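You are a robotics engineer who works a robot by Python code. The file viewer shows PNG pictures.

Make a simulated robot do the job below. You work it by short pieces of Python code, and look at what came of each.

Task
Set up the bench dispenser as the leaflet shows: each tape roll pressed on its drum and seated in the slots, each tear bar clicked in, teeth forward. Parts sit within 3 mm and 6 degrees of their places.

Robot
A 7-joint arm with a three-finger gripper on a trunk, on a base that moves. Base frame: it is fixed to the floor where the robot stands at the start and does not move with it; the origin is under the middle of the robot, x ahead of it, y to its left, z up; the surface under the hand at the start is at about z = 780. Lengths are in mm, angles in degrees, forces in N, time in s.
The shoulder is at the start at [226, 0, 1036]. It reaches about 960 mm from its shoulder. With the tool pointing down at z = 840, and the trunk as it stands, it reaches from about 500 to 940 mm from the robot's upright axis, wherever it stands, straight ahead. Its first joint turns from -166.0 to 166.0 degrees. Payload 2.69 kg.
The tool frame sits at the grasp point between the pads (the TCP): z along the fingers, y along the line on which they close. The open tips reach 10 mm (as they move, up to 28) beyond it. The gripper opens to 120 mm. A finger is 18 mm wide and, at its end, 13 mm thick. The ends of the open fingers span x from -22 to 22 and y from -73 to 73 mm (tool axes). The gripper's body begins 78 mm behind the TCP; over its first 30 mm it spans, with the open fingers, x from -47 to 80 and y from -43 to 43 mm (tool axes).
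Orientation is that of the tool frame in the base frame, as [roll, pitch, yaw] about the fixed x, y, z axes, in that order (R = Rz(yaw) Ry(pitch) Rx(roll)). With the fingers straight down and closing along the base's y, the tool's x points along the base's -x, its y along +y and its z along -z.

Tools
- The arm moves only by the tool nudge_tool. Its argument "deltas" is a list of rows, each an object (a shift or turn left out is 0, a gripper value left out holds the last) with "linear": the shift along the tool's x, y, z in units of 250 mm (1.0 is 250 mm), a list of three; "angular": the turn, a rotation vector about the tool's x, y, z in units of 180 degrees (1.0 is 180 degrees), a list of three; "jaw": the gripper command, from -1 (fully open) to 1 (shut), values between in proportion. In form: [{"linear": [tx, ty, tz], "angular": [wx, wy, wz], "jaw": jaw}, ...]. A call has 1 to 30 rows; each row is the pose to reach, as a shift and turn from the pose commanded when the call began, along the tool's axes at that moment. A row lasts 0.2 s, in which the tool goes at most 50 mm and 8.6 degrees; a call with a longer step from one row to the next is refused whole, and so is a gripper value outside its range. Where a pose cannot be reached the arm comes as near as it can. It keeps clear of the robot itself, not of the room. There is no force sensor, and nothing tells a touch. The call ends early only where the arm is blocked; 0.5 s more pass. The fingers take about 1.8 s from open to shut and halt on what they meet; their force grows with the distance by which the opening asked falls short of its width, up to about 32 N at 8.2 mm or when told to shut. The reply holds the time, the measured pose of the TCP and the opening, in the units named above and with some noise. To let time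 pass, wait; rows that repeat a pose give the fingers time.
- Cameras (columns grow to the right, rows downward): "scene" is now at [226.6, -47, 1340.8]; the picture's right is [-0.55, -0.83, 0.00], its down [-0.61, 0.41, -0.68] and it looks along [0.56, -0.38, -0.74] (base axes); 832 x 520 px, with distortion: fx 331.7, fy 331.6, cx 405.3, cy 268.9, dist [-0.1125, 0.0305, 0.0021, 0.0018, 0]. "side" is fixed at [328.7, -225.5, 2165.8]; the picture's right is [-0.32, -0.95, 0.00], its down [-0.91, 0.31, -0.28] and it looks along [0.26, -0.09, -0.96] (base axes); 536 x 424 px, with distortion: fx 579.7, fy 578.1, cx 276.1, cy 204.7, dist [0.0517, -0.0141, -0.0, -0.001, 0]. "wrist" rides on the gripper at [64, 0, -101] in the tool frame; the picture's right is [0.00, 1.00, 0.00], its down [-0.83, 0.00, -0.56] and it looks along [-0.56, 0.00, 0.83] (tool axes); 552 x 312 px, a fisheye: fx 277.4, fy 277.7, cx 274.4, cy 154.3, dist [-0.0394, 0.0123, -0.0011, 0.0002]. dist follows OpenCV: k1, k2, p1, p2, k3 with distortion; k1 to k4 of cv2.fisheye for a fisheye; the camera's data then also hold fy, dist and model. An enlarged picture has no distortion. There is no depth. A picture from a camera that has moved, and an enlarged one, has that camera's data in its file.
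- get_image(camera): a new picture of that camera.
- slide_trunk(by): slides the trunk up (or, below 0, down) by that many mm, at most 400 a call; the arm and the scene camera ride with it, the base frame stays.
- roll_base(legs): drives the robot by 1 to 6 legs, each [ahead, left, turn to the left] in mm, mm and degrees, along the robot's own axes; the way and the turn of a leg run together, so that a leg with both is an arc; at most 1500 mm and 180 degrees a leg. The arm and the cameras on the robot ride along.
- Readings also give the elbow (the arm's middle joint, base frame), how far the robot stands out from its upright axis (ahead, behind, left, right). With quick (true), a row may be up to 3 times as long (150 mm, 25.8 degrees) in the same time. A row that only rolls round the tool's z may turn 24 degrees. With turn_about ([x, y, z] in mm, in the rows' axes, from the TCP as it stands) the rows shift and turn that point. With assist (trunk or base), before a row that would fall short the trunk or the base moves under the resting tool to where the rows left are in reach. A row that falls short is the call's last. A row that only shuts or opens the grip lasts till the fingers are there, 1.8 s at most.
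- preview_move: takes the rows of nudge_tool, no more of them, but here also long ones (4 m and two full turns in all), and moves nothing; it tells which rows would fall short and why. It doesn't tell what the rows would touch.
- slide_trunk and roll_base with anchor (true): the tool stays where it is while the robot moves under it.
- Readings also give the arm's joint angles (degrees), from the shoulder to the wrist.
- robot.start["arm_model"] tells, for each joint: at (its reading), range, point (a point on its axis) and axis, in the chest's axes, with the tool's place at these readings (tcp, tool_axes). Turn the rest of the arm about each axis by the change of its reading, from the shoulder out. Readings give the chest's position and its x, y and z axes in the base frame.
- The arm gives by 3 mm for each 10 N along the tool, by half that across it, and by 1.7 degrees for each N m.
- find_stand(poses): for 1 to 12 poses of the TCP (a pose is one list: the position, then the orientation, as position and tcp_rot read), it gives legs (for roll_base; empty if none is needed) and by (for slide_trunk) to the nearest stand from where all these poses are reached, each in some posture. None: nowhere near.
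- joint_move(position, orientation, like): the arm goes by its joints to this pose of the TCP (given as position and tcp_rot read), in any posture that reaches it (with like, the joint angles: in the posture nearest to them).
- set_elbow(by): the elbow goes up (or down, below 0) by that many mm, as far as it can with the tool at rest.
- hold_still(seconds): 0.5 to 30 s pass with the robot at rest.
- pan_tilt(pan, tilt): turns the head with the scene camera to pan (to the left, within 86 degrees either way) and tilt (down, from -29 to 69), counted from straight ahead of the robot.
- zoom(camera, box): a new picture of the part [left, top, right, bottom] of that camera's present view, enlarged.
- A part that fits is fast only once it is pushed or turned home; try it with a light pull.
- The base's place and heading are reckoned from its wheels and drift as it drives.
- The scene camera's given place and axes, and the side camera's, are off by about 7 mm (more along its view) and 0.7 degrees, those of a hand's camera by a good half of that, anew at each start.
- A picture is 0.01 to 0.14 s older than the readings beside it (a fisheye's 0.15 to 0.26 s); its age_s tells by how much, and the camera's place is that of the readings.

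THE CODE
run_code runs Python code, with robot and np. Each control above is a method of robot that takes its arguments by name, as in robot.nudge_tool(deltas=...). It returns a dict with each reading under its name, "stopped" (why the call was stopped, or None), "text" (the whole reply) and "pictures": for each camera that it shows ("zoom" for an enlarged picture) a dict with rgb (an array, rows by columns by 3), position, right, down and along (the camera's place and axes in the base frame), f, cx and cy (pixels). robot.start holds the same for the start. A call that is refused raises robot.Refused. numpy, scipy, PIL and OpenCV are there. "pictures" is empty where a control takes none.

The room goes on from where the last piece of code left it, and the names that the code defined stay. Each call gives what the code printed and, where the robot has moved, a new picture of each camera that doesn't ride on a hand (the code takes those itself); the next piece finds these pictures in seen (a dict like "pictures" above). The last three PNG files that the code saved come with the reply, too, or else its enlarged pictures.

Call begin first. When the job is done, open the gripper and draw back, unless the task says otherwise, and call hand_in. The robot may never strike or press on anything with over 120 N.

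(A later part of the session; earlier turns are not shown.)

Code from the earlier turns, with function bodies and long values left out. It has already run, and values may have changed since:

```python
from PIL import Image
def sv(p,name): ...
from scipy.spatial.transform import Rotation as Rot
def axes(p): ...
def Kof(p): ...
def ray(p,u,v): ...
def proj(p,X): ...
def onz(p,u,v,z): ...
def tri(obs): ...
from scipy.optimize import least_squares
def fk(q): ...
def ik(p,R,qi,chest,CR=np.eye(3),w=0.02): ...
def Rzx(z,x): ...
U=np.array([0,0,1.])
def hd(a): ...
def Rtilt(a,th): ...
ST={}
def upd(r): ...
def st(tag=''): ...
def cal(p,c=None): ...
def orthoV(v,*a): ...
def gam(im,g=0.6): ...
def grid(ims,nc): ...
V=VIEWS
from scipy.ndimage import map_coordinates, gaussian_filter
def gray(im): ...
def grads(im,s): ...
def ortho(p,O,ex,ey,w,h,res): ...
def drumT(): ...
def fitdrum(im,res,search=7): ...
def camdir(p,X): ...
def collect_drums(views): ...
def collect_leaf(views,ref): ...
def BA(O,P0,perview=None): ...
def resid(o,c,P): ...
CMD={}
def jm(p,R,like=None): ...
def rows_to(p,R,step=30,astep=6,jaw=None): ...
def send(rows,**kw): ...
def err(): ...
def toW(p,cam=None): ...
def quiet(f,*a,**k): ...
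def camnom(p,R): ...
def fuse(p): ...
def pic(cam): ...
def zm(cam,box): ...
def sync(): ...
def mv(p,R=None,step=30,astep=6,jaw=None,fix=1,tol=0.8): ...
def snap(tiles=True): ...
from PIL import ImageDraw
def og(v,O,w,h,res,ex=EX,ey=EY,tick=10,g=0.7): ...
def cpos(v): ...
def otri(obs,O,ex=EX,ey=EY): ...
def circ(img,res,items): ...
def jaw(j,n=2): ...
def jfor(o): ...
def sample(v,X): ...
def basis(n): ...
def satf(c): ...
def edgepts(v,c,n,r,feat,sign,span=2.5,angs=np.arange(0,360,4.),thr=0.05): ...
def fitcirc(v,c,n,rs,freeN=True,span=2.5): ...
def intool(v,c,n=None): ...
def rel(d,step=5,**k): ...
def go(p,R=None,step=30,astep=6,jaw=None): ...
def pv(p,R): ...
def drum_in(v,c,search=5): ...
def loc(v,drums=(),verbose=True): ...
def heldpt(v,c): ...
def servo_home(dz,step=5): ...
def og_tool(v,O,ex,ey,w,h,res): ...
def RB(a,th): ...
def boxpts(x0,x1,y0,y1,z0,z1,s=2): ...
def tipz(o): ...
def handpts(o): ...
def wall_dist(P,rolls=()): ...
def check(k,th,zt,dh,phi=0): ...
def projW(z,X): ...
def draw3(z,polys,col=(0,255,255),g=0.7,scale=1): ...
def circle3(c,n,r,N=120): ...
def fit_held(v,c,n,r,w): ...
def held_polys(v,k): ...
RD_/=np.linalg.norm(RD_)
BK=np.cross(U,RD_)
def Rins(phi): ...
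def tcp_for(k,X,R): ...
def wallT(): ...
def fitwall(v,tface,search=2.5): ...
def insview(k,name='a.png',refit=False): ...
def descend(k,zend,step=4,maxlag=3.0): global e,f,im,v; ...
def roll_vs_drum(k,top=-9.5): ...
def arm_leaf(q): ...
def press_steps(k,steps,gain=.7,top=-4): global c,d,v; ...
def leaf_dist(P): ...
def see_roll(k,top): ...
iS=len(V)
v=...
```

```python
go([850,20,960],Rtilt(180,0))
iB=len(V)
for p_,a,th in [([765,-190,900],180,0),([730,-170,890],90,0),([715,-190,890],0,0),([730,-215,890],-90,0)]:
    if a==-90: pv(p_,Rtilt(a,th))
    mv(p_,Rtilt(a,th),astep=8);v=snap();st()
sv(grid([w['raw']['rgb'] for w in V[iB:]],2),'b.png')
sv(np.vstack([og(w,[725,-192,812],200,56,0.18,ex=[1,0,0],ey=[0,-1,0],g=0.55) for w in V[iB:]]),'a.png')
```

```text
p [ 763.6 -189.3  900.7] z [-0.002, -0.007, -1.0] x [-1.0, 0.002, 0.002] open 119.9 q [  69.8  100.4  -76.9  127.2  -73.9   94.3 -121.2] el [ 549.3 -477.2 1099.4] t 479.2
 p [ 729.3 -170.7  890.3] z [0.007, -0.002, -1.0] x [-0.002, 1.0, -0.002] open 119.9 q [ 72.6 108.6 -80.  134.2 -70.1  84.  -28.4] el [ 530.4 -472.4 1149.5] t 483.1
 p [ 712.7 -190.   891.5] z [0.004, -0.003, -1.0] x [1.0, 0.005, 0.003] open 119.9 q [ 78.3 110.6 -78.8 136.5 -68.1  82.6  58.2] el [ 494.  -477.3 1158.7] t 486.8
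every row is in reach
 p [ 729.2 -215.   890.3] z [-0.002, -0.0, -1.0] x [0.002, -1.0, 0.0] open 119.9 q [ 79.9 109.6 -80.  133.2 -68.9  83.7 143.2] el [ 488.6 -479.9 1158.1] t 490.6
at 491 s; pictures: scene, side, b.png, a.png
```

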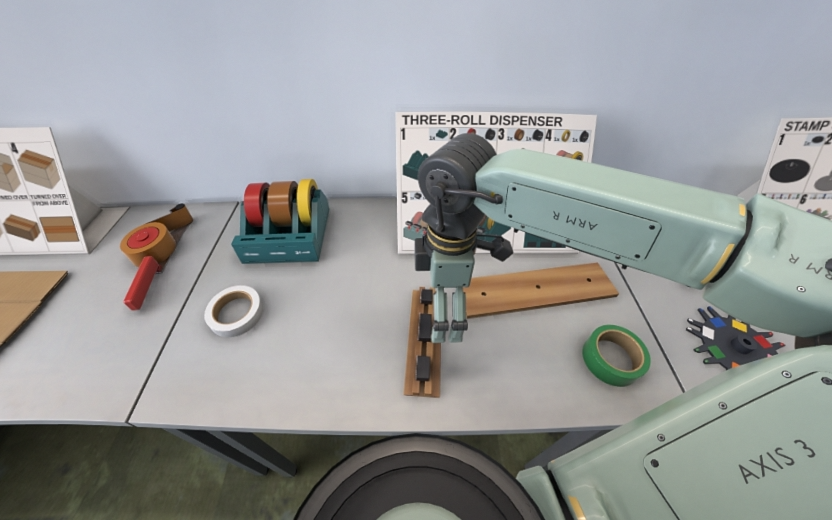

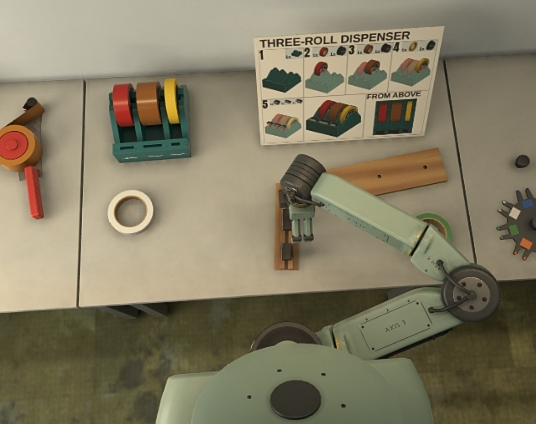

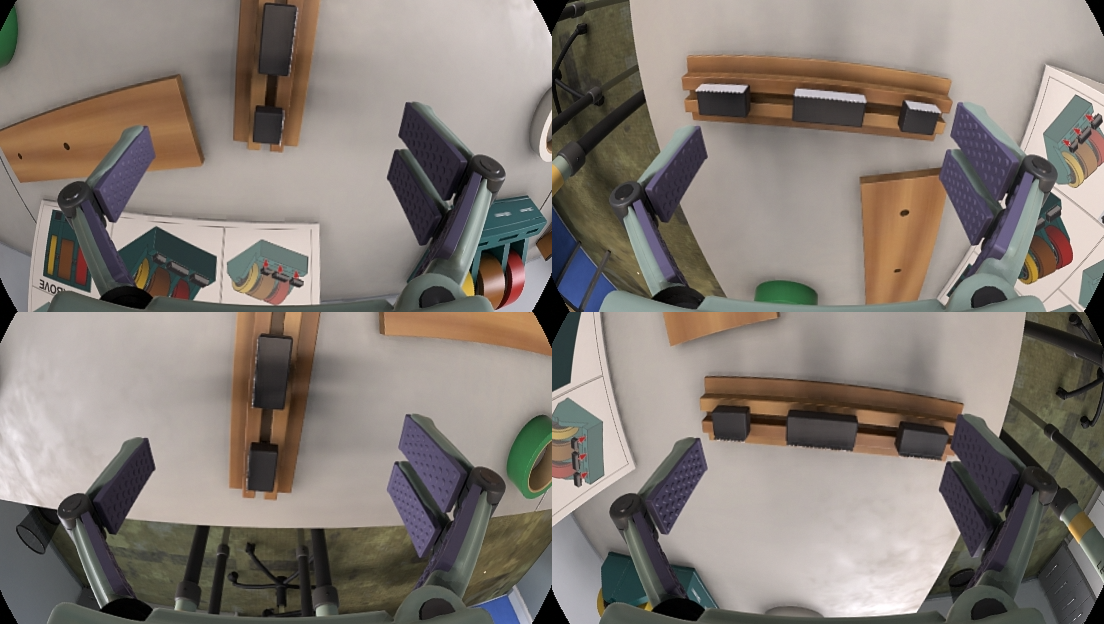

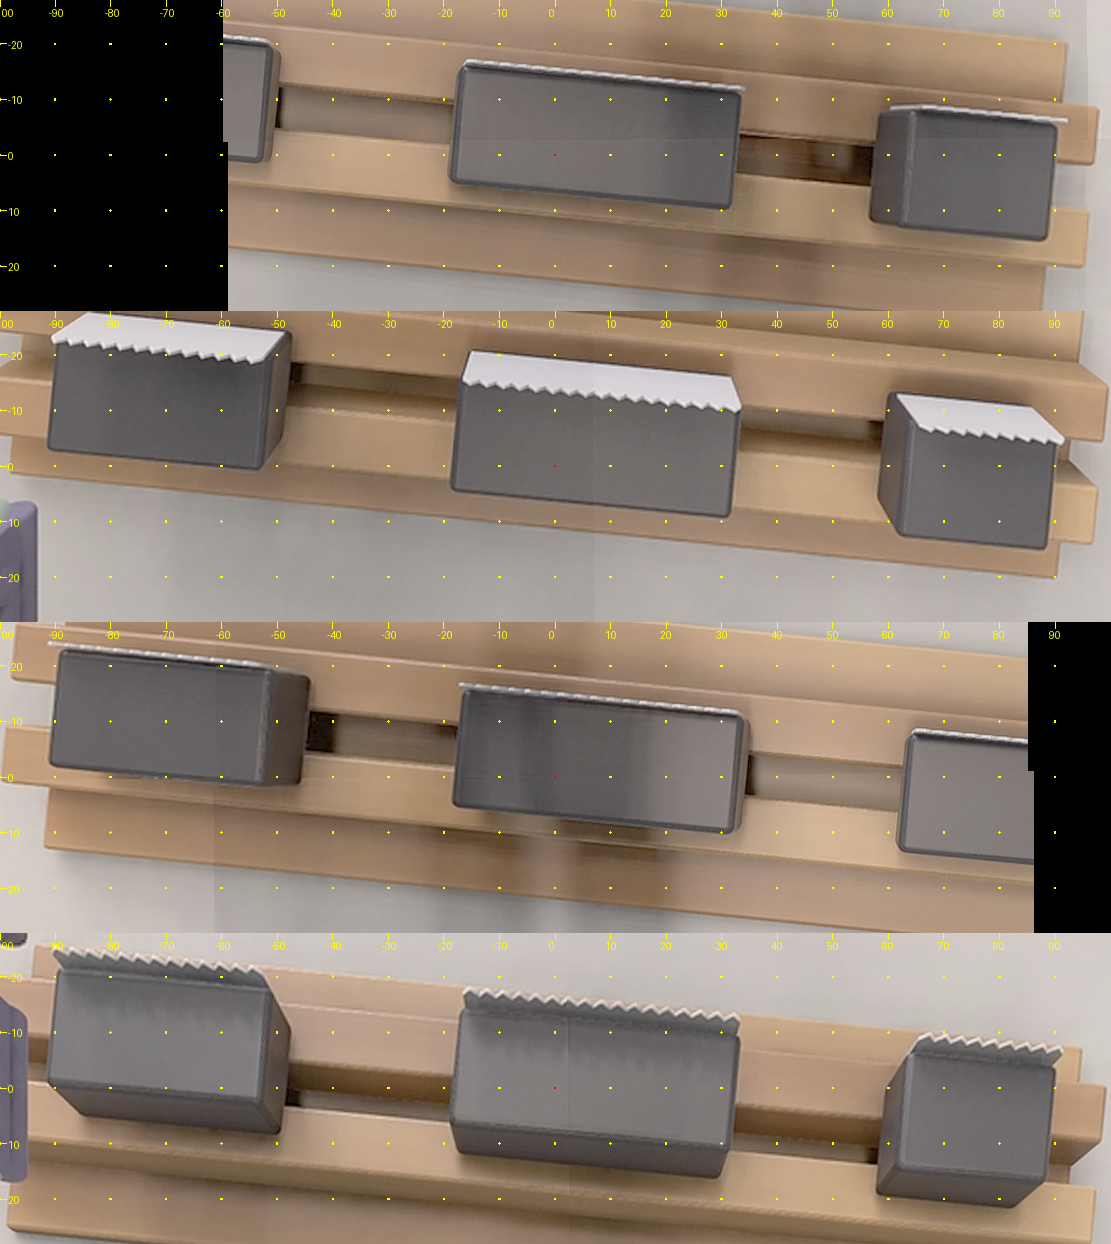

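```python
BARS={'s':dict(c=np.array([801.2,-195.6,812.2]),L=26),'l':dict(c=np.array([732.5,-188.6,812.2]),L=50),'m':dict(c=np.array([653.9,-181.1,812.2]),L=38)}
AB=-5.45;Rb=Rtilt(AB,0)
go([790,-200,900],Rb,astep=8,jaw=jfor(44));jaw(jfor(44))
mv(BARS['s']['c']+[0,0.4,45],Rb);st()
def snap2(boxes):
    upd(robot.hold_still(seconds=0.5))
    v={'raw':pic('wrist'),'z':[zm('wrist',b) for b in boxes]};V.append(v);return v
BX=[[230,70,320,160],[200,40,350,190],[160,0,390,230]]
v=snap2(BX)
sv(og(v,BARS['s']['c'],70,60,0.08,ex=hd(AB),ey=hd(AB-90),tick=5,g=.55),'a.png');sv(v['raw'],'b.png')
```

```text
p [ 799.9 -195.8  857.7] z [-0.0, -0.003, -1.0] x [0.996, -0.092, 0.0] open 44.1 q [ 66.8  97.  -83.8 122.3 -80.8  91.5  60.9] el [ 569.6 -473.  1077.7] t 495.0
at 496 s; pictures: scene, side, a.png, b.png
```

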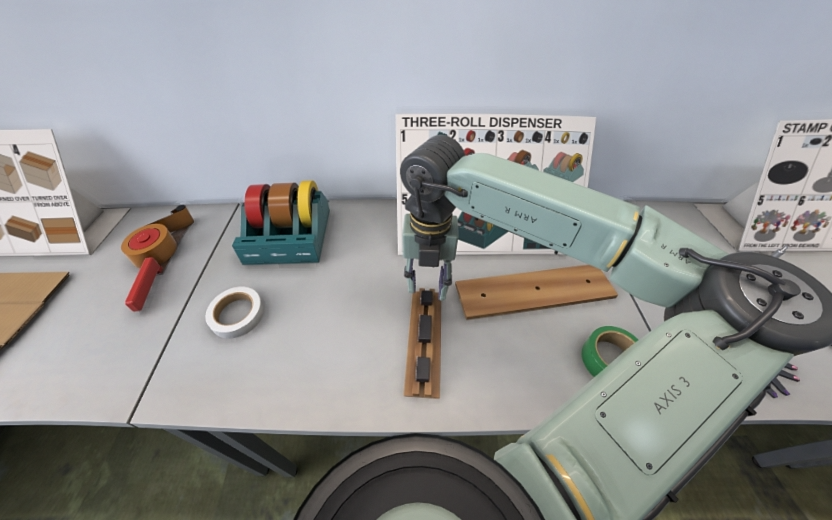

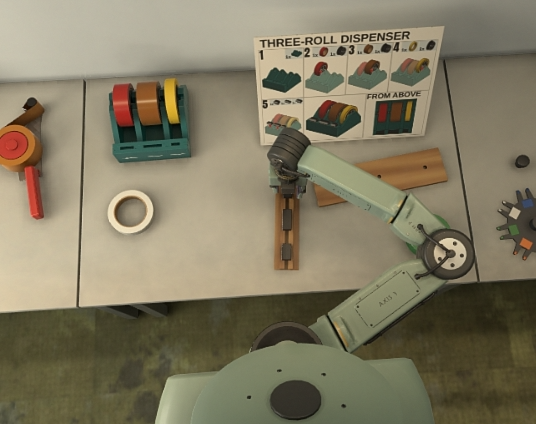

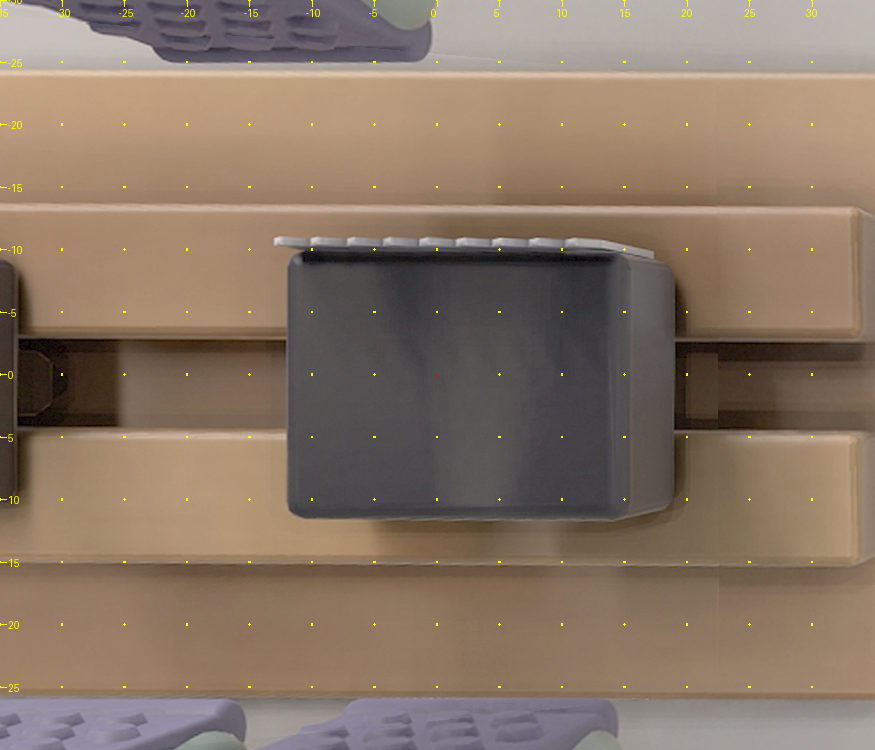

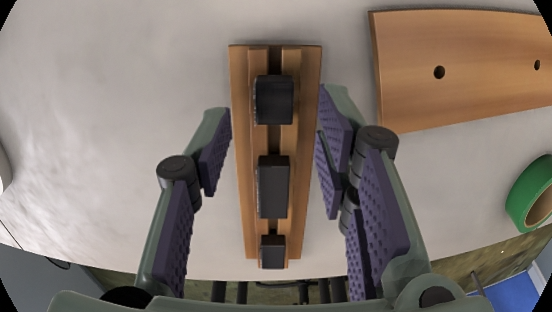

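```python
def bar_view(v,k,top,name='a.png'):
    "top face in tool axes at height 'top' (tool z)"
    return og_tool(v,[0,0,top],[1,0,0],[0,1,0],76,36,0.07)
g=BARS['s']['c']+hd(AB)*0.8+hd(AB-90)*0.3
mv(g+[0,0,24],Rb,step=8,tol=.6);mv(g+[0,0,14.5],Rb,step=4,tol=.6);st()
v=snap2(BX);a1=bar_view(v,'s',v['raw']['ep'][2]-812.2)
jaw(jfor(28));jaw(1);st('closed');print(err())
v=snap2(BX);zt=v['raw']['ep'][2]-812.2;print(zt);a2=bar_view(v,'s',zt)
rel([0,0,6],step=2);rel([0,0,10],step=3);rel([0,0,50],step=15);st()
v=snap2(BX);a3=bar_view(v,'s',zt)
sv(np.vstack([a1,a2,a3]),'a.png');sv(v['raw'],'b.png');sv(zm('scene',[385,235,465,315]),'c.png')
```

```text
p [ 800.5 -196.   827.8] z [-0.001, 0.005, -1.0] x [0.995, -0.101, -0.002] open 44.1 q [ 66.9  94.9 -87.6 123.  -84.4  89.1  61.5] el [ 568.2 -475.7 1062.7] t 498.3
closed p [ 800.5 -196.   827.8] z [-0.001, 0.005, -1.0] x [0.995, -0.101, -0.002] open 22.8 q [ 66.9  95.  -87.6 123.  -84.4  89.1  61.5] el [ 568.2 -475.7 1062.7] t 500.8
[-1.46, -0.02, 1.1, 0.31, 0.07, -0.35]
15.553816815126538
 p [ 798.8 -197.8  895.5] z [0.001, 0.005, -1.0] x [0.995, -0.101, -0.0] open 22.8 q [ 67.2  99.7 -79.6 121.  -76.1  93.5  60.5] el [ 563.4 -468.4 1099.8] t 504.5
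at 505 s; pictures: scene, side, a.png, b.png, c.png
```

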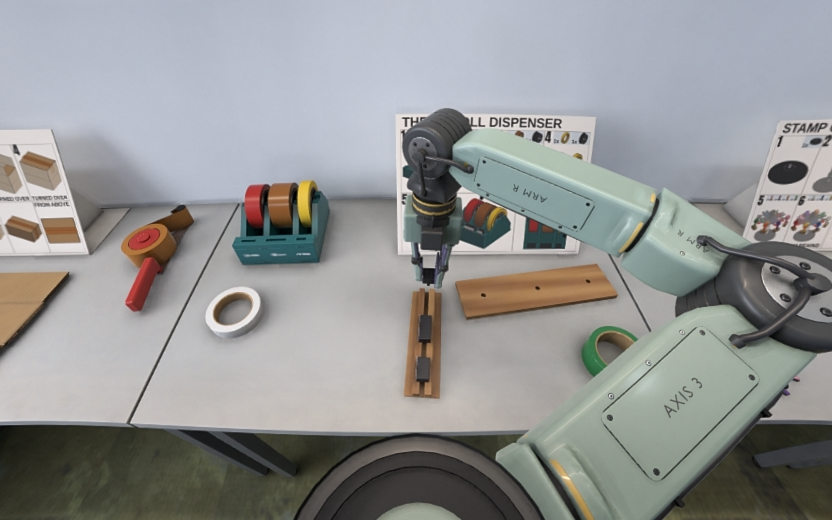

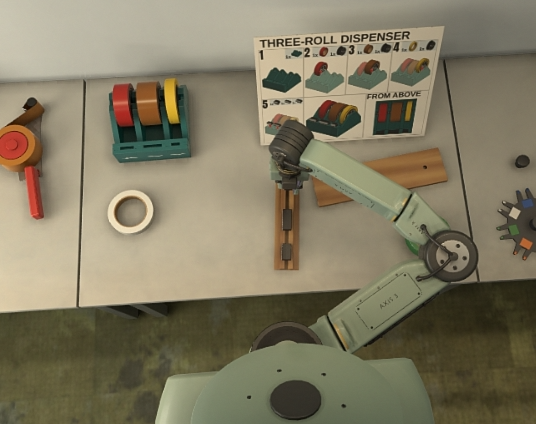

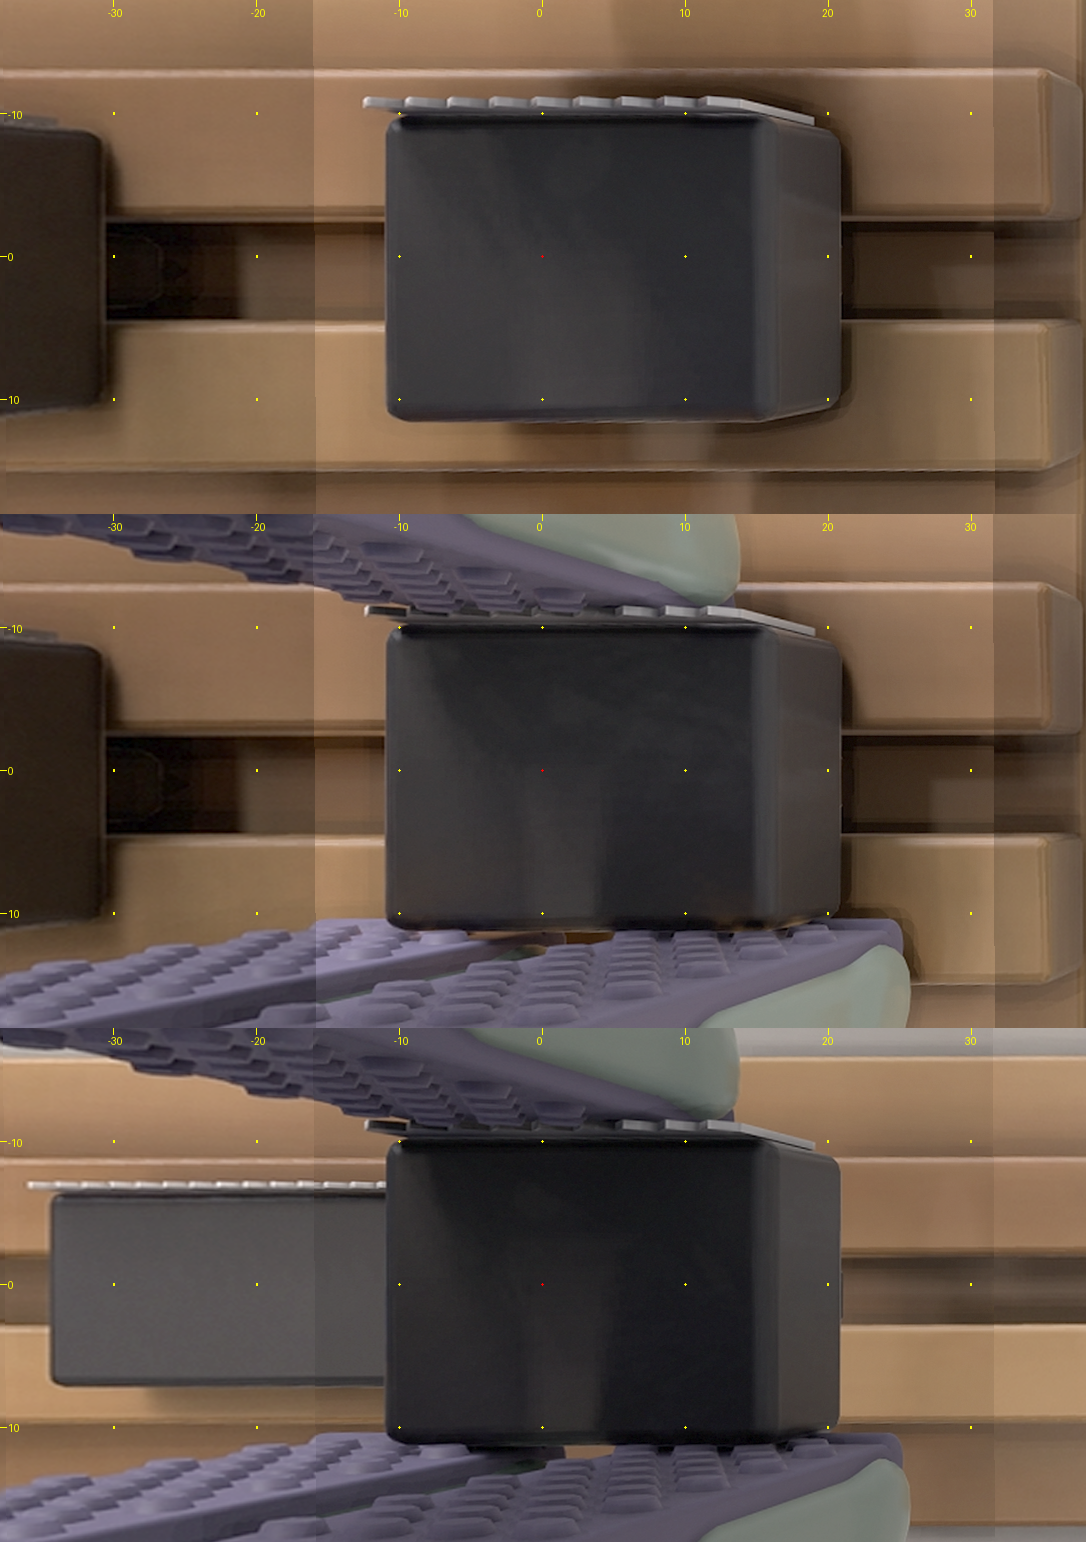

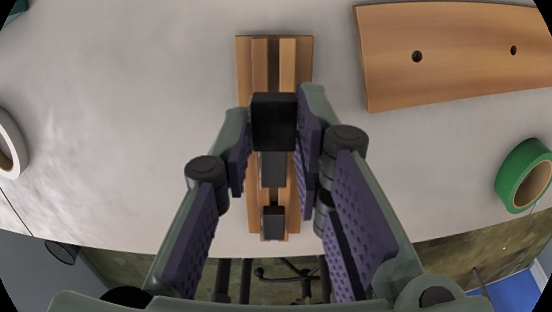

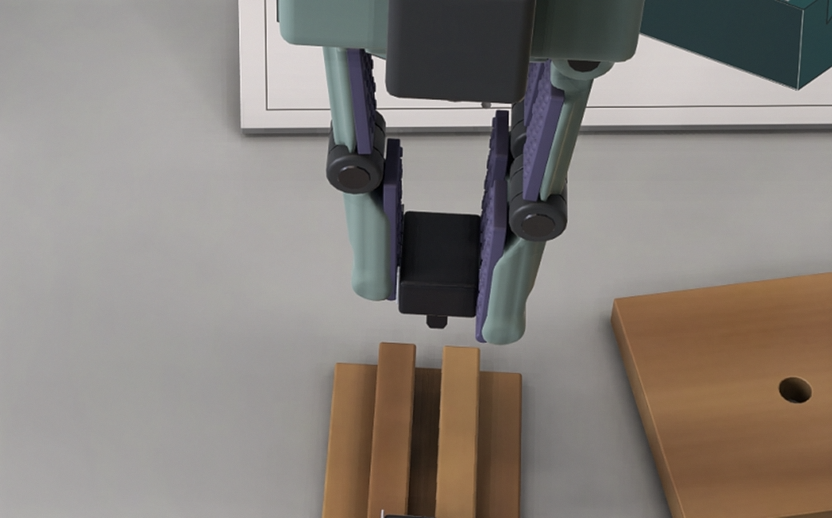

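```python
sync()
Rv=Rot.from_rotvec([0,np.radians(25),0]).as_matrix()@Rtilt(90.44,0)
go([780,-80,1050],Rtilt(60,0),astep=8);mv([780,-20,1080],Rv);st()
p=pic('scene');w=pic('wrist');c=w['ep']+w['eR']@[2,0.5,30];u=proj(p,c)[0]
z=zm('scene',[u[0]-45,u[1]-35,u[0]+45,u[1]+35])
sv(og(z,c,70,60,0.08,ex=-w['eR'][:,0],ey=w['eR'][:,2],tick=5,g=.5),'a.png')
print(w['eR'].T@(p['position']-c))
```

```text
p [ 777.5  -21.4 1080.7] z [-0.423, -0.002, -0.906] x [-0.009, 1.0, 0.002] open 22.8 q [ 33.4 115.  -74.7  88.3 -40.3 115.3 -20.9] el [ 682.8 -307.7 1189.7] t 509.6
[-134.2 -439.9 -101.2]
at 510 s; pictures: scene, side, a.png
```

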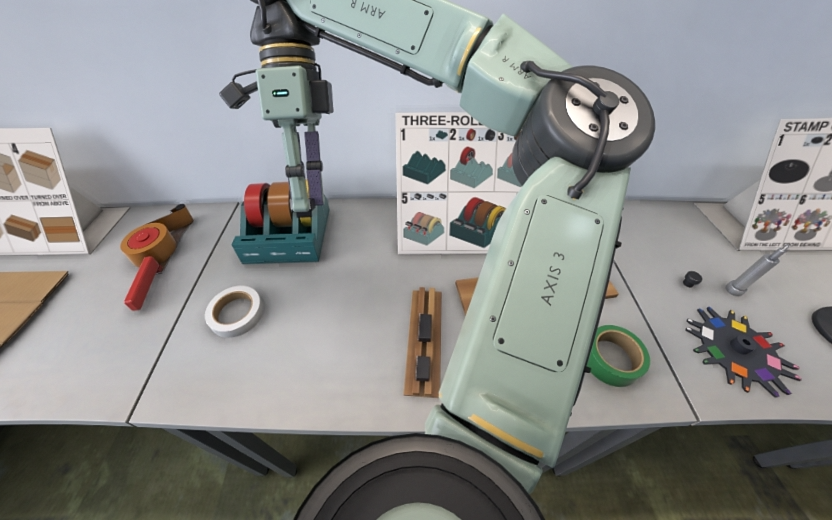

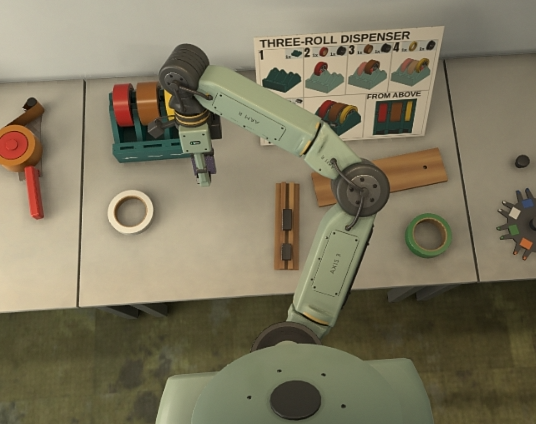

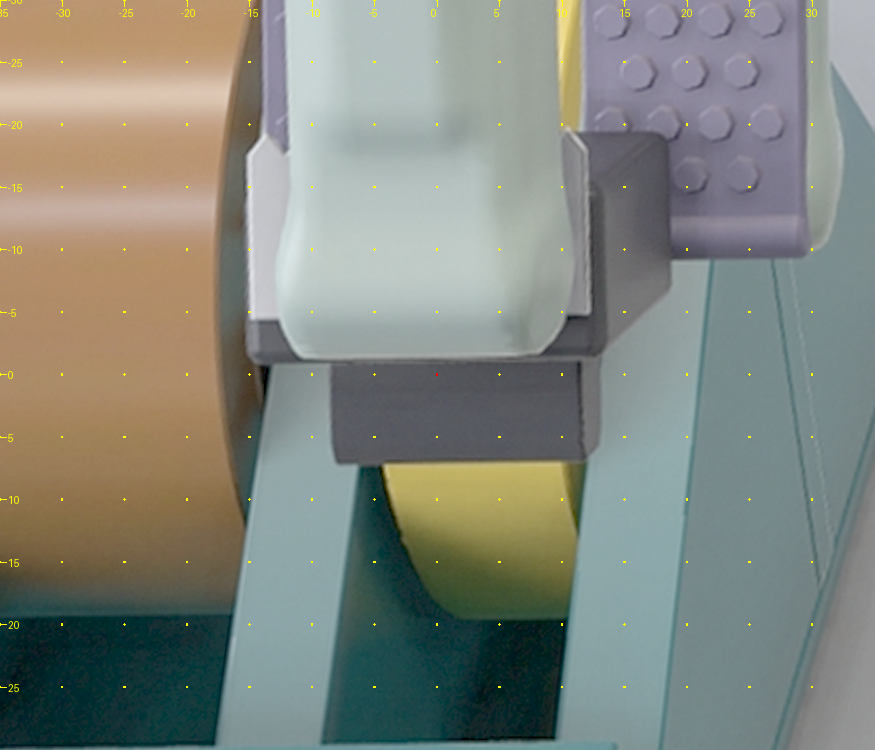

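```python
LT=-RD_
SC=np.array([934.3,124.6,846.2])
SOCK={'l':(SC,45),'m':(SC+62*LT,33),'s':(SC-56*LT,21)}
def sock_edges(k):
    c,L=SOCK[k];E=[]
    uend=(SC-c)@LT+62+21.2+13.6
    for u in np.arange(max(L/2+9,27),min(85,uend-2),1.5):
        for w in (-13.5,13.5): E.append((u,w,0,1))
    for kk,(c2,L2) in SOCK.items():
        u0=(c2-c)@LT
        for sg in (1,-1):
            u=u0+sg*L2/2
            if 0<u<90:
                for w in np.arange(-2.4,2.5,.4): E.append((u,w,1,0))
        for u in np.arange(u0-L2/2+1.5,u0+L2/2-1.4,1.5):
            if 25<u<85:
                for w in (-3.4,3.4): E.append((u,w,0,1))
    if uend<90:
        for w in np.arange(-12,12.1,1): E.append((uend,w,1,0))
    return np.array(E)
def fit_sock(v,k,x0=None):
    c,L=SOCK[k];E=sock_edges(k);o=cpos(v)
    def model(x):
        Rz=Rot.from_rotvec([0,0,x[3]/50]).as_matrix();a=Rz@LT;b=Rz@BK
        return c+x[0]*LT+x[1]*BK+x[2]*U+E[:,:1]*a+E[:,1:2]*b,E[:,2:3]*a+E[:,3:4]*b
    x=np.zeros(4) if x0 is None else x0
    for span in (2.2,1.0,0.6):
        P,N=model(x);s=np.arange(-span,span+.01,.04)
        C=sample(v,(P[:,None]+N[:,None]*s[None,:,None]).reshape(-1,3)).reshape(len(P),-1,3)
        ok=~np.isnan(C).any((1,2));C=np.nan_to_num(C)
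        G=np.linalg.norm(gaussian_filter(np.sqrt(C),(0,4,0),order=(0,1,0),mode='nearest'),axis=2);j=G.argmax(1);ok&=(j>1)&(j<len(s)-2)
        Q=P+N*s[j][:,None];d=Q-o;d/=np.linalg.norm(d,axis=1)[:,None]
        T=np.cross(N,U);Np=np.cross(d,T);Np/=np.linalg.norm(Np,axis=1)[:,None]
        f=lambda x:np.r_[(((model(x)[0]-Q)*Np).sum(1))[ok],x[2]*.1,x[3]*.2]
        so=least_squares(f,x,loss='cauchy',f_scale=.12);x=so.x
    return c+x[0]*LT+x[1]*BK+x[2]*U,x,(int(ok.sum()),round(float(np.median(abs(so.fun))),3)),model(x)[0]
Rs=Rtilt(90.44,0)
BH=dict(c=np.array([1.9,0.55,15.55+16+10]))   # tongue bottom centre in tool axes
def sockview(k,name='a.png'):
    v=snap2([[235,50,315,130],[200,0,350,150]]);p=v['raw']
    X,x,q,P=fit_sock(v,k);b=heldpt(v,BH['c']);e=X-b
    print('tongue above %.2f | need left %.2f back %.2f | lag %.1f | fit %s %s yaw %.2f'%(-e[2],e@LT,e@BK,p['ep'][2]-CMD['p'][2],x.round(2).tolist(),q,np.degrees(np.arcsin(p['eR'][:,0]@BK))))
    res=0.08;O=X+LT*35;im=og(v,O,90,36,res,ex=RD_,ey=-BK,tick=5,g=.55);I=Image.fromarray(im);d=ImageDraw.Draw(I);H,W=im.shape[:2]
    px=lambda Y:((Y-O)@RD_/res+(W-1)/2,-(Y-O)@BK/res+(H-1)/2)
    for Y in P: x_,y_=px(Y);d.ellipse([x_-1,y_-1,x_+1,y_+1],fill=(255,255,255))
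    L=SOCK[k][1]-1
    for w in np.arange(-3,3.1,.5):
        x_,y_=px(b+LT*L/2+BK*w);d.ellipse([x_-1,y_-1,x_+1,y_+1],fill=(255,0,0))
    I.save(name);return v,e,np.array(I)
go([880,50,960],Rs)
mv(SOCK['s'][0]+[0,0,25]-Rs@BH['c'],Rs,step=20);st()
v,e,im1=sockview('s')
rel(e+[0,0,6],step=8);v,e,im2=sockview('s')
sv(np.vstack([im1,im2]),'a.png');sv(v['raw'],'b.png')
```

```text
p [932.6  65.1 913.1] z [-0.002, -0.002, -1.0] x [-0.009, 1.0, -0.002] open 22.8 q [ 18.7 106.1 -90.7  81.  -73.9  92.  -28.4] el [ 735.1 -235.4 1124.8] t 512.9
tongue above 19.33 | need left 2.31 back 0.54 | lag 0.3 | fit [1.48, -0.14, 5.98, -0.12] (101, 0.075) yaw -0.06
tongue above 6.67 | need left -0.48 back 0.52 | lag -0.5 | fit [1.37, -0.0, 4.45, -0.11] (109, 0.11) yaw -0.06
at 515 s; pictures: scene, side, a.png, b.png
```

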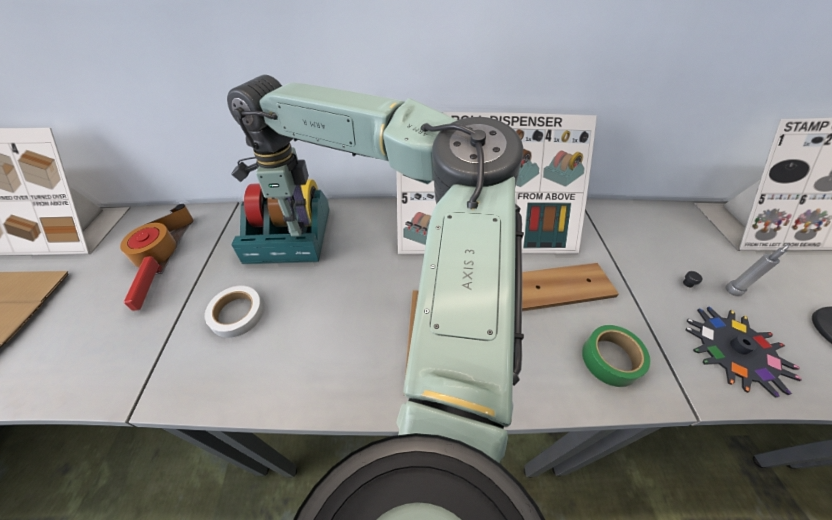

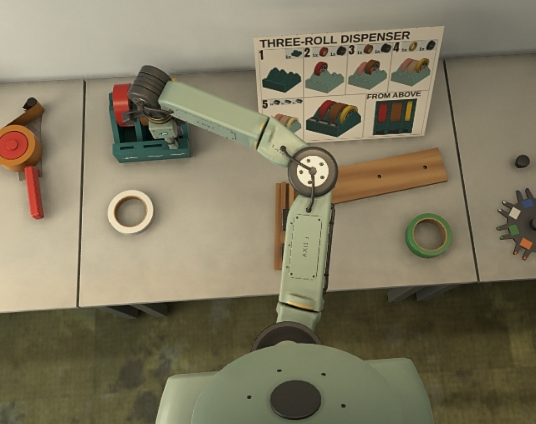

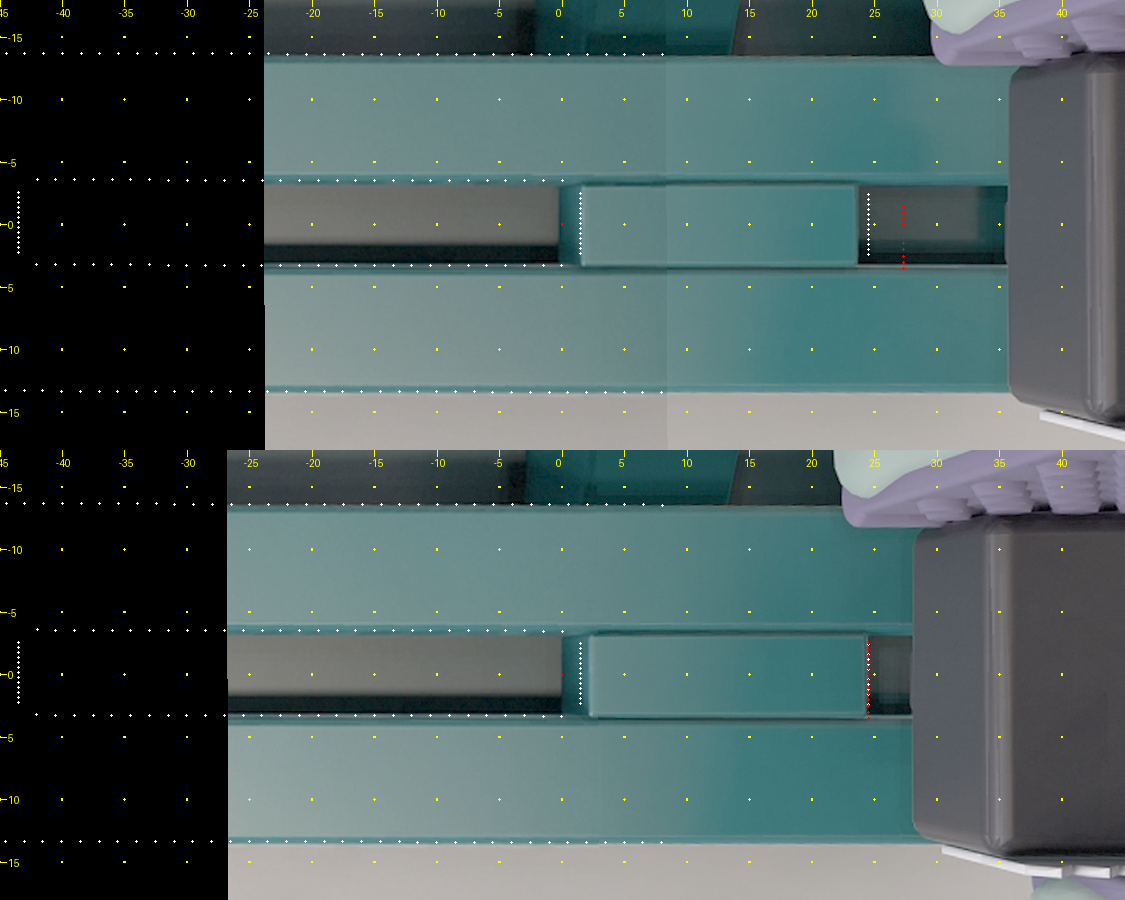

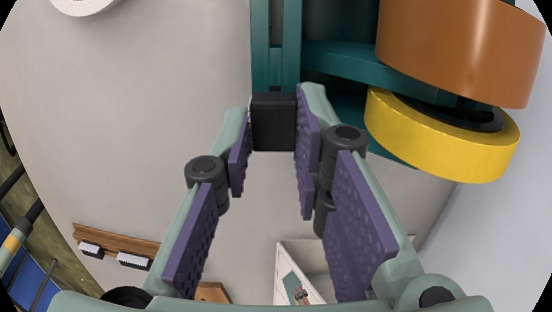

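```python
def sock_edges(k,HW=13.93,SW=3.45):
    c,L=SOCK[k];E=[]
    uend=(SC-c)@LT+62+21.2+13.6
    for u in np.arange(max(L/2+9,27),min(70,uend-2),1.5):
        for w in (-HW,HW): E.append((u,w,0,1))
    for kk,(c2,L2) in SOCK.items():
        u0=(c2-c)@LT
        for sg in (1,-1):
            u=u0+sg*L2/2
            if 0<u<70 and sg==1:
                for w in np.arange(-2.4,2.5,.2): E.append((u,w,1,0))
        for u in np.arange(u0-L2/2+1.5,u0+L2/2-1.4,1.5):
            if 25<u<70:
                for w in (-SW,SW): E.append((u,w,0,1))
    if uend<60:
        for w in np.arange(-12,12.1,1): E.append((uend,w,1,0))
    return np.array(E)
def fit_sock(v,k,x0=None,wz=1.0):
    c,L=SOCK[k];E=sock_edges(k);o=cpos(v)
    def model(x):
        Rz=Rot.from_rotvec([0,0,x[3]/50]).as_matrix();a=Rz@LT;b=Rz@BK
        return c+x[0]*LT+x[1]*BK+x[2]*U+E[:,:1]*a+E[:,1:2]*b,E[:,2:3]*a+E[:,3:4]*b
    x=np.zeros(4) if x0 is None else x0
    for span in (2.4,1.0,0.6):
        P,N=model(x);s=np.arange(-span,span+.01,.04)
        C=sample(v,(P[:,None]+N[:,None]*s[None,:,None]).reshape(-1,3)).reshape(len(P),-1,3)
        ok=~np.isnan(C).any((1,2));C=np.nan_to_num(C)
        G=np.linalg.norm(gaussian_filter(np.sqrt(C),(0,4,0),order=(0,1,0),mode='nearest'),axis=2);j=G.argmax(1);ok&=(j>1)&(j<len(s)-2)
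        Q=P+N*s[j][:,None];d=Q-o;d/=np.linalg.norm(d,axis=1)[:,None]
        T=np.cross(N,U);Np=np.cross(d,T);Np/=np.linalg.norm(Np,axis=1)[:,None]
        f=lambda x:np.r_[(((model(x)[0]-Q)*Np).sum(1))[ok],np.full(25,x[2]*wz/5),x[3]*.2]
        so=least_squares(f,x,loss='soft_l1',f_scale=.15);x=so.x
    return c+x[0]*LT+x[1]*BK+x[2]*U,x,(int(ok.sum()),round(float(np.median(abs(so.fun))),3)),model(x)[0]
for w in V[-2:]: print(fit_sock(w,'s')[1:3],fit_sock(w,'s',wz=0.02)[1:3])
for w in (V[iS],V[iS+1],V[21],V[22],V[24]): print([fit_sock(w,k)[1].round(2).tolist() for k in 'slm'])
v,e,im=sockview('s')
```

```text
(array([ 0.6, -0.3,  0.1, -0.3]), (103, 0.047)) (array([ 0.7, -0.3,  0.7, -0.3]), (103, 0.044))
(array([-0.1, -0.1,  0. , -0.2]), (113, 0.058)) (array([-0.1, -0.1,  0.2, -0.2]), (113, 0.056))
[[-0.68, -0.27, 0.05, -0.07], [-0.6, -0.37, 0.1, -0.37], [-0.61, -1.22, 0.0, 0.1]]
[[-0.39, 0.39, 0.33, -0.07], [-0.3, 0.64, -0.1, -0.13], [-0.24, 0.72, -0.2, -0.13]]
[[0.74, -0.07, -0.0, 0.19], [0.8, -0.26, -0.07, 0.02], [0.85, -0.2, -0.09, -0.06]]
[[0.22, 0.06, -0.3, 0.57], [0.42, -0.38, -0.34, 0.07], [0.61, -0.86, -0.22, -0.72]]
[[0.6, 0.07, -0.32, -0.04], [0.92, 0.22, -0.3, -0.08], [0.94, 0.42, -0.19, -0.08]]
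tongue above 11.15 | need left -1.93 back 0.42 | lag -0.4 | fit [-0.08, -0.1, 0.07, -0.23] (113, 0.077) yaw -0.06
at 515 s; pictures: scene, side, a.png
```

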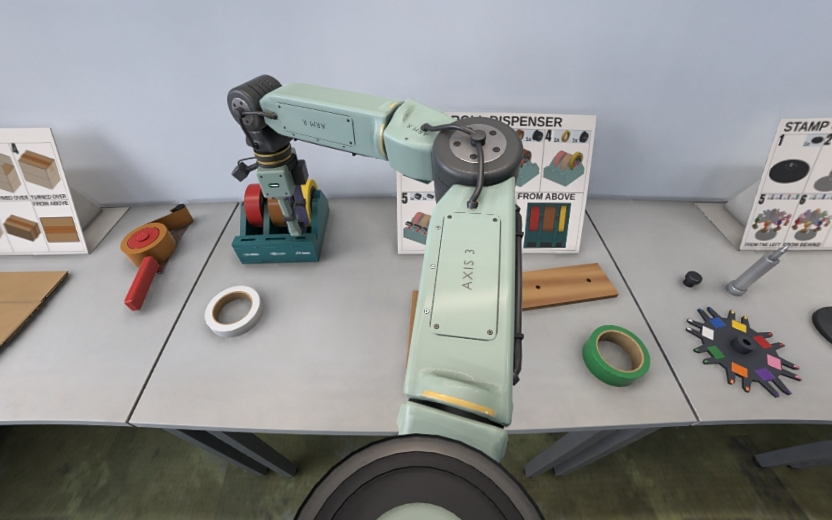

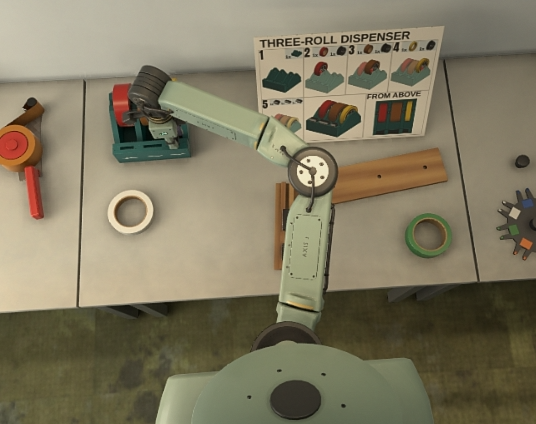

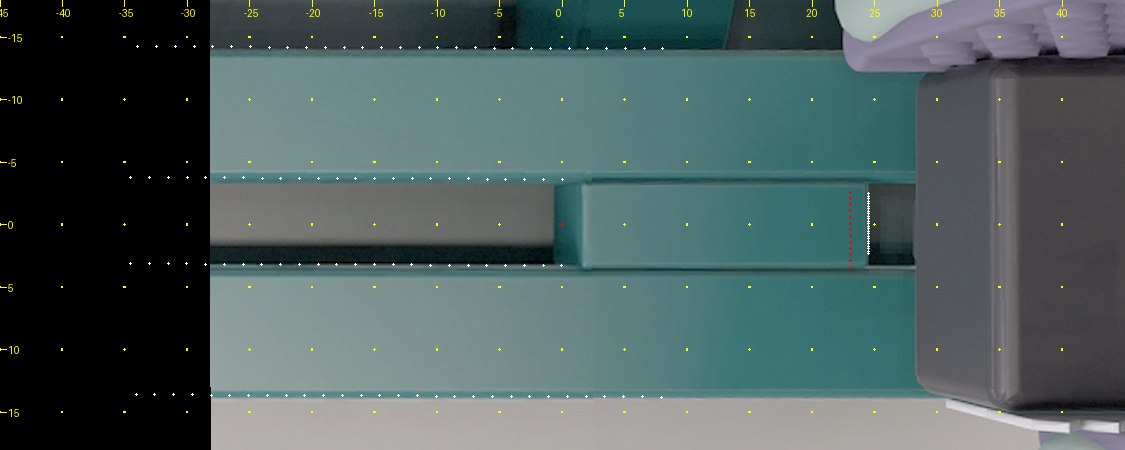

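```python
def servo_sock(k,hs,gain=0.9):
    global v,e,im
    for h in hs:
        rel([e[0]*gain,e[1]*gain,e[2]+h],step=4);v,e,im=sockview(k)
servo_sock('s',[4,1.5])
for i in range(4):
    if abs(e@LT)<.2 and abs(e@BK)<.4: break
    servo_sock('s',[1.3],0.8)
sv(zm('scene',[260,190,340,265]),'b.png')
```

```text
tongue above 3.30 | need left 0.53 back -1.16 | lag -1.3 | fit [0.81, -0.51, -0.09, -0.35] (107, 0.079) yaw -0.09
tongue above 1.61 | need left -1.86 back -0.06 | lag -1.1 | fit [-1.63, -0.78, -0.03, -0.28] (113, 0.081) yaw -0.05
tongue above 1.63 | need left 0.79 back -0.03 | lag -0.8 | fit [0.13, 0.65, 0.01, -0.36] (107, 0.066) yaw -0.06
tongue above 1.70 | need left -1.93 back 0.95 | lag -0.4 | fit [-2.24, 0.19, -0.03, -0.28] (113, 0.067) yaw -0.05
tongue above 1.82 | need left 1.72 back 0.94 | lag 0.2 | fit [-0.55, 0.23, 0.05, -0.31] (103, 0.034) yaw -0.07
tongue above 0.96 | need left 0.17 back -0.85 | lag -0.1 | fit [-0.59, -0.64, 0.05, -0.32] (107, 0.081) yaw -0.09
at 522 s; pictures: scene, side, a.png, b.png
```

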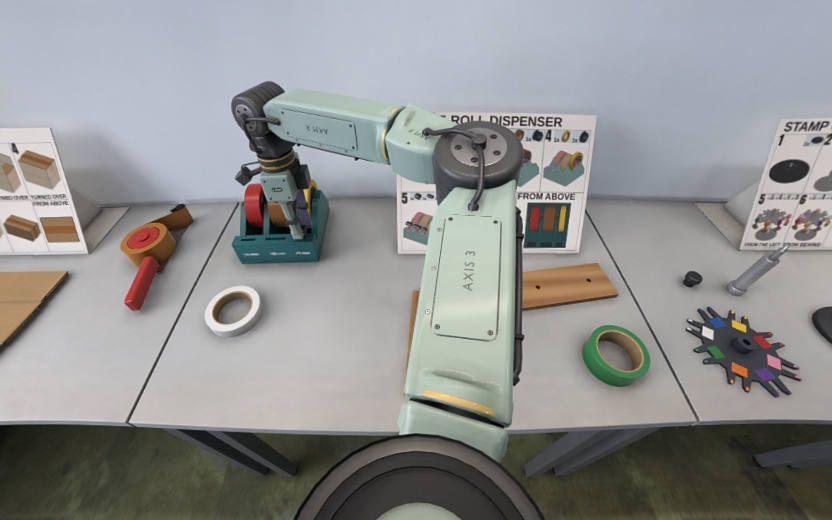

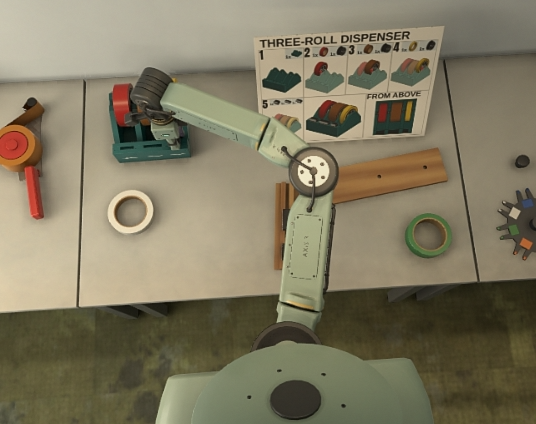

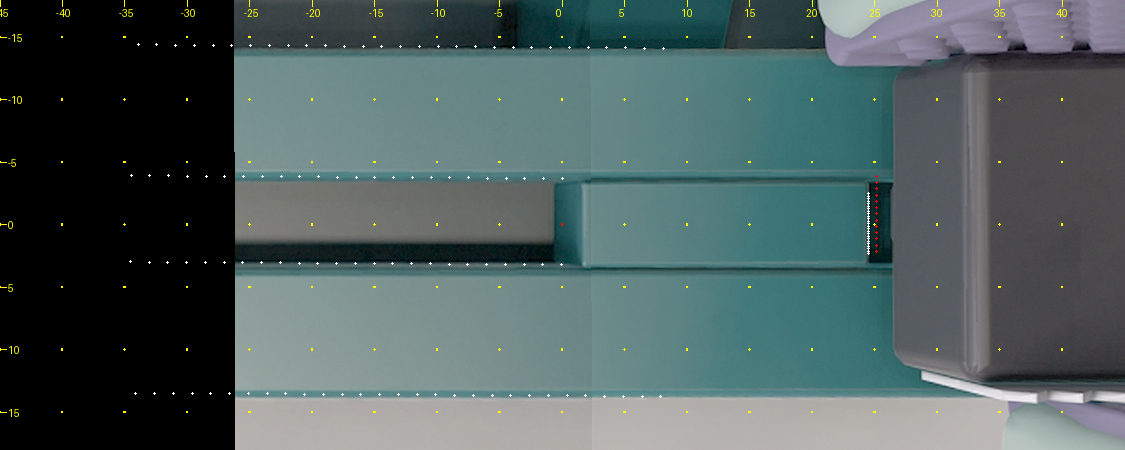

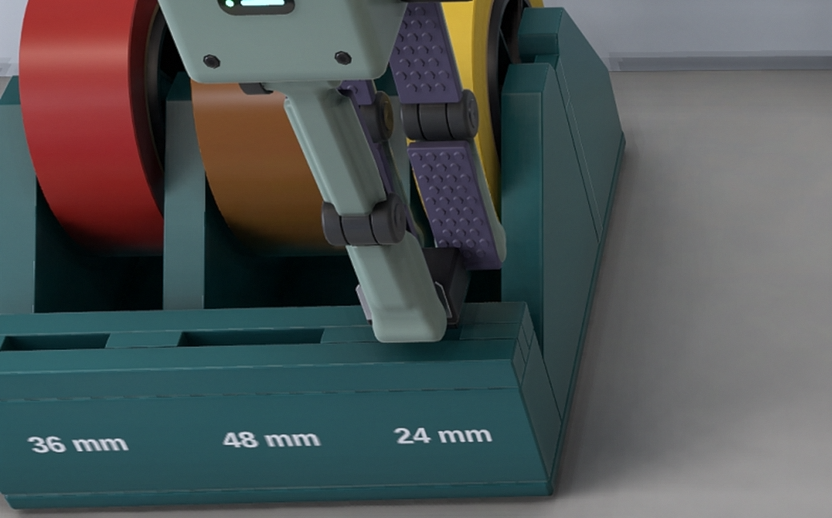

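```python
rel(LT*0.4-BK*0.4-U*3,step=1);v,e,im1=sockview('s')
rel(-U*1.5,step=.75);v,e,im2=sockview('s')
sv(np.vstack([im1,im2]),'a.png')
```

```text
tongue above -2.07 | need left -0.54 back -0.82 | lag -0.2 | fit [-0.84, 0.41, 0.01, -0.31] (109, 0.098) yaw -0.02
tongue above -3.43 | need left -0.05 back -0.20 | lag -0.1 | fit [-0.31, 0.36, -0.07, -0.28] (108, 0.08) yaw -0.07
at 525 s; pictures: scene, side, a.png
```

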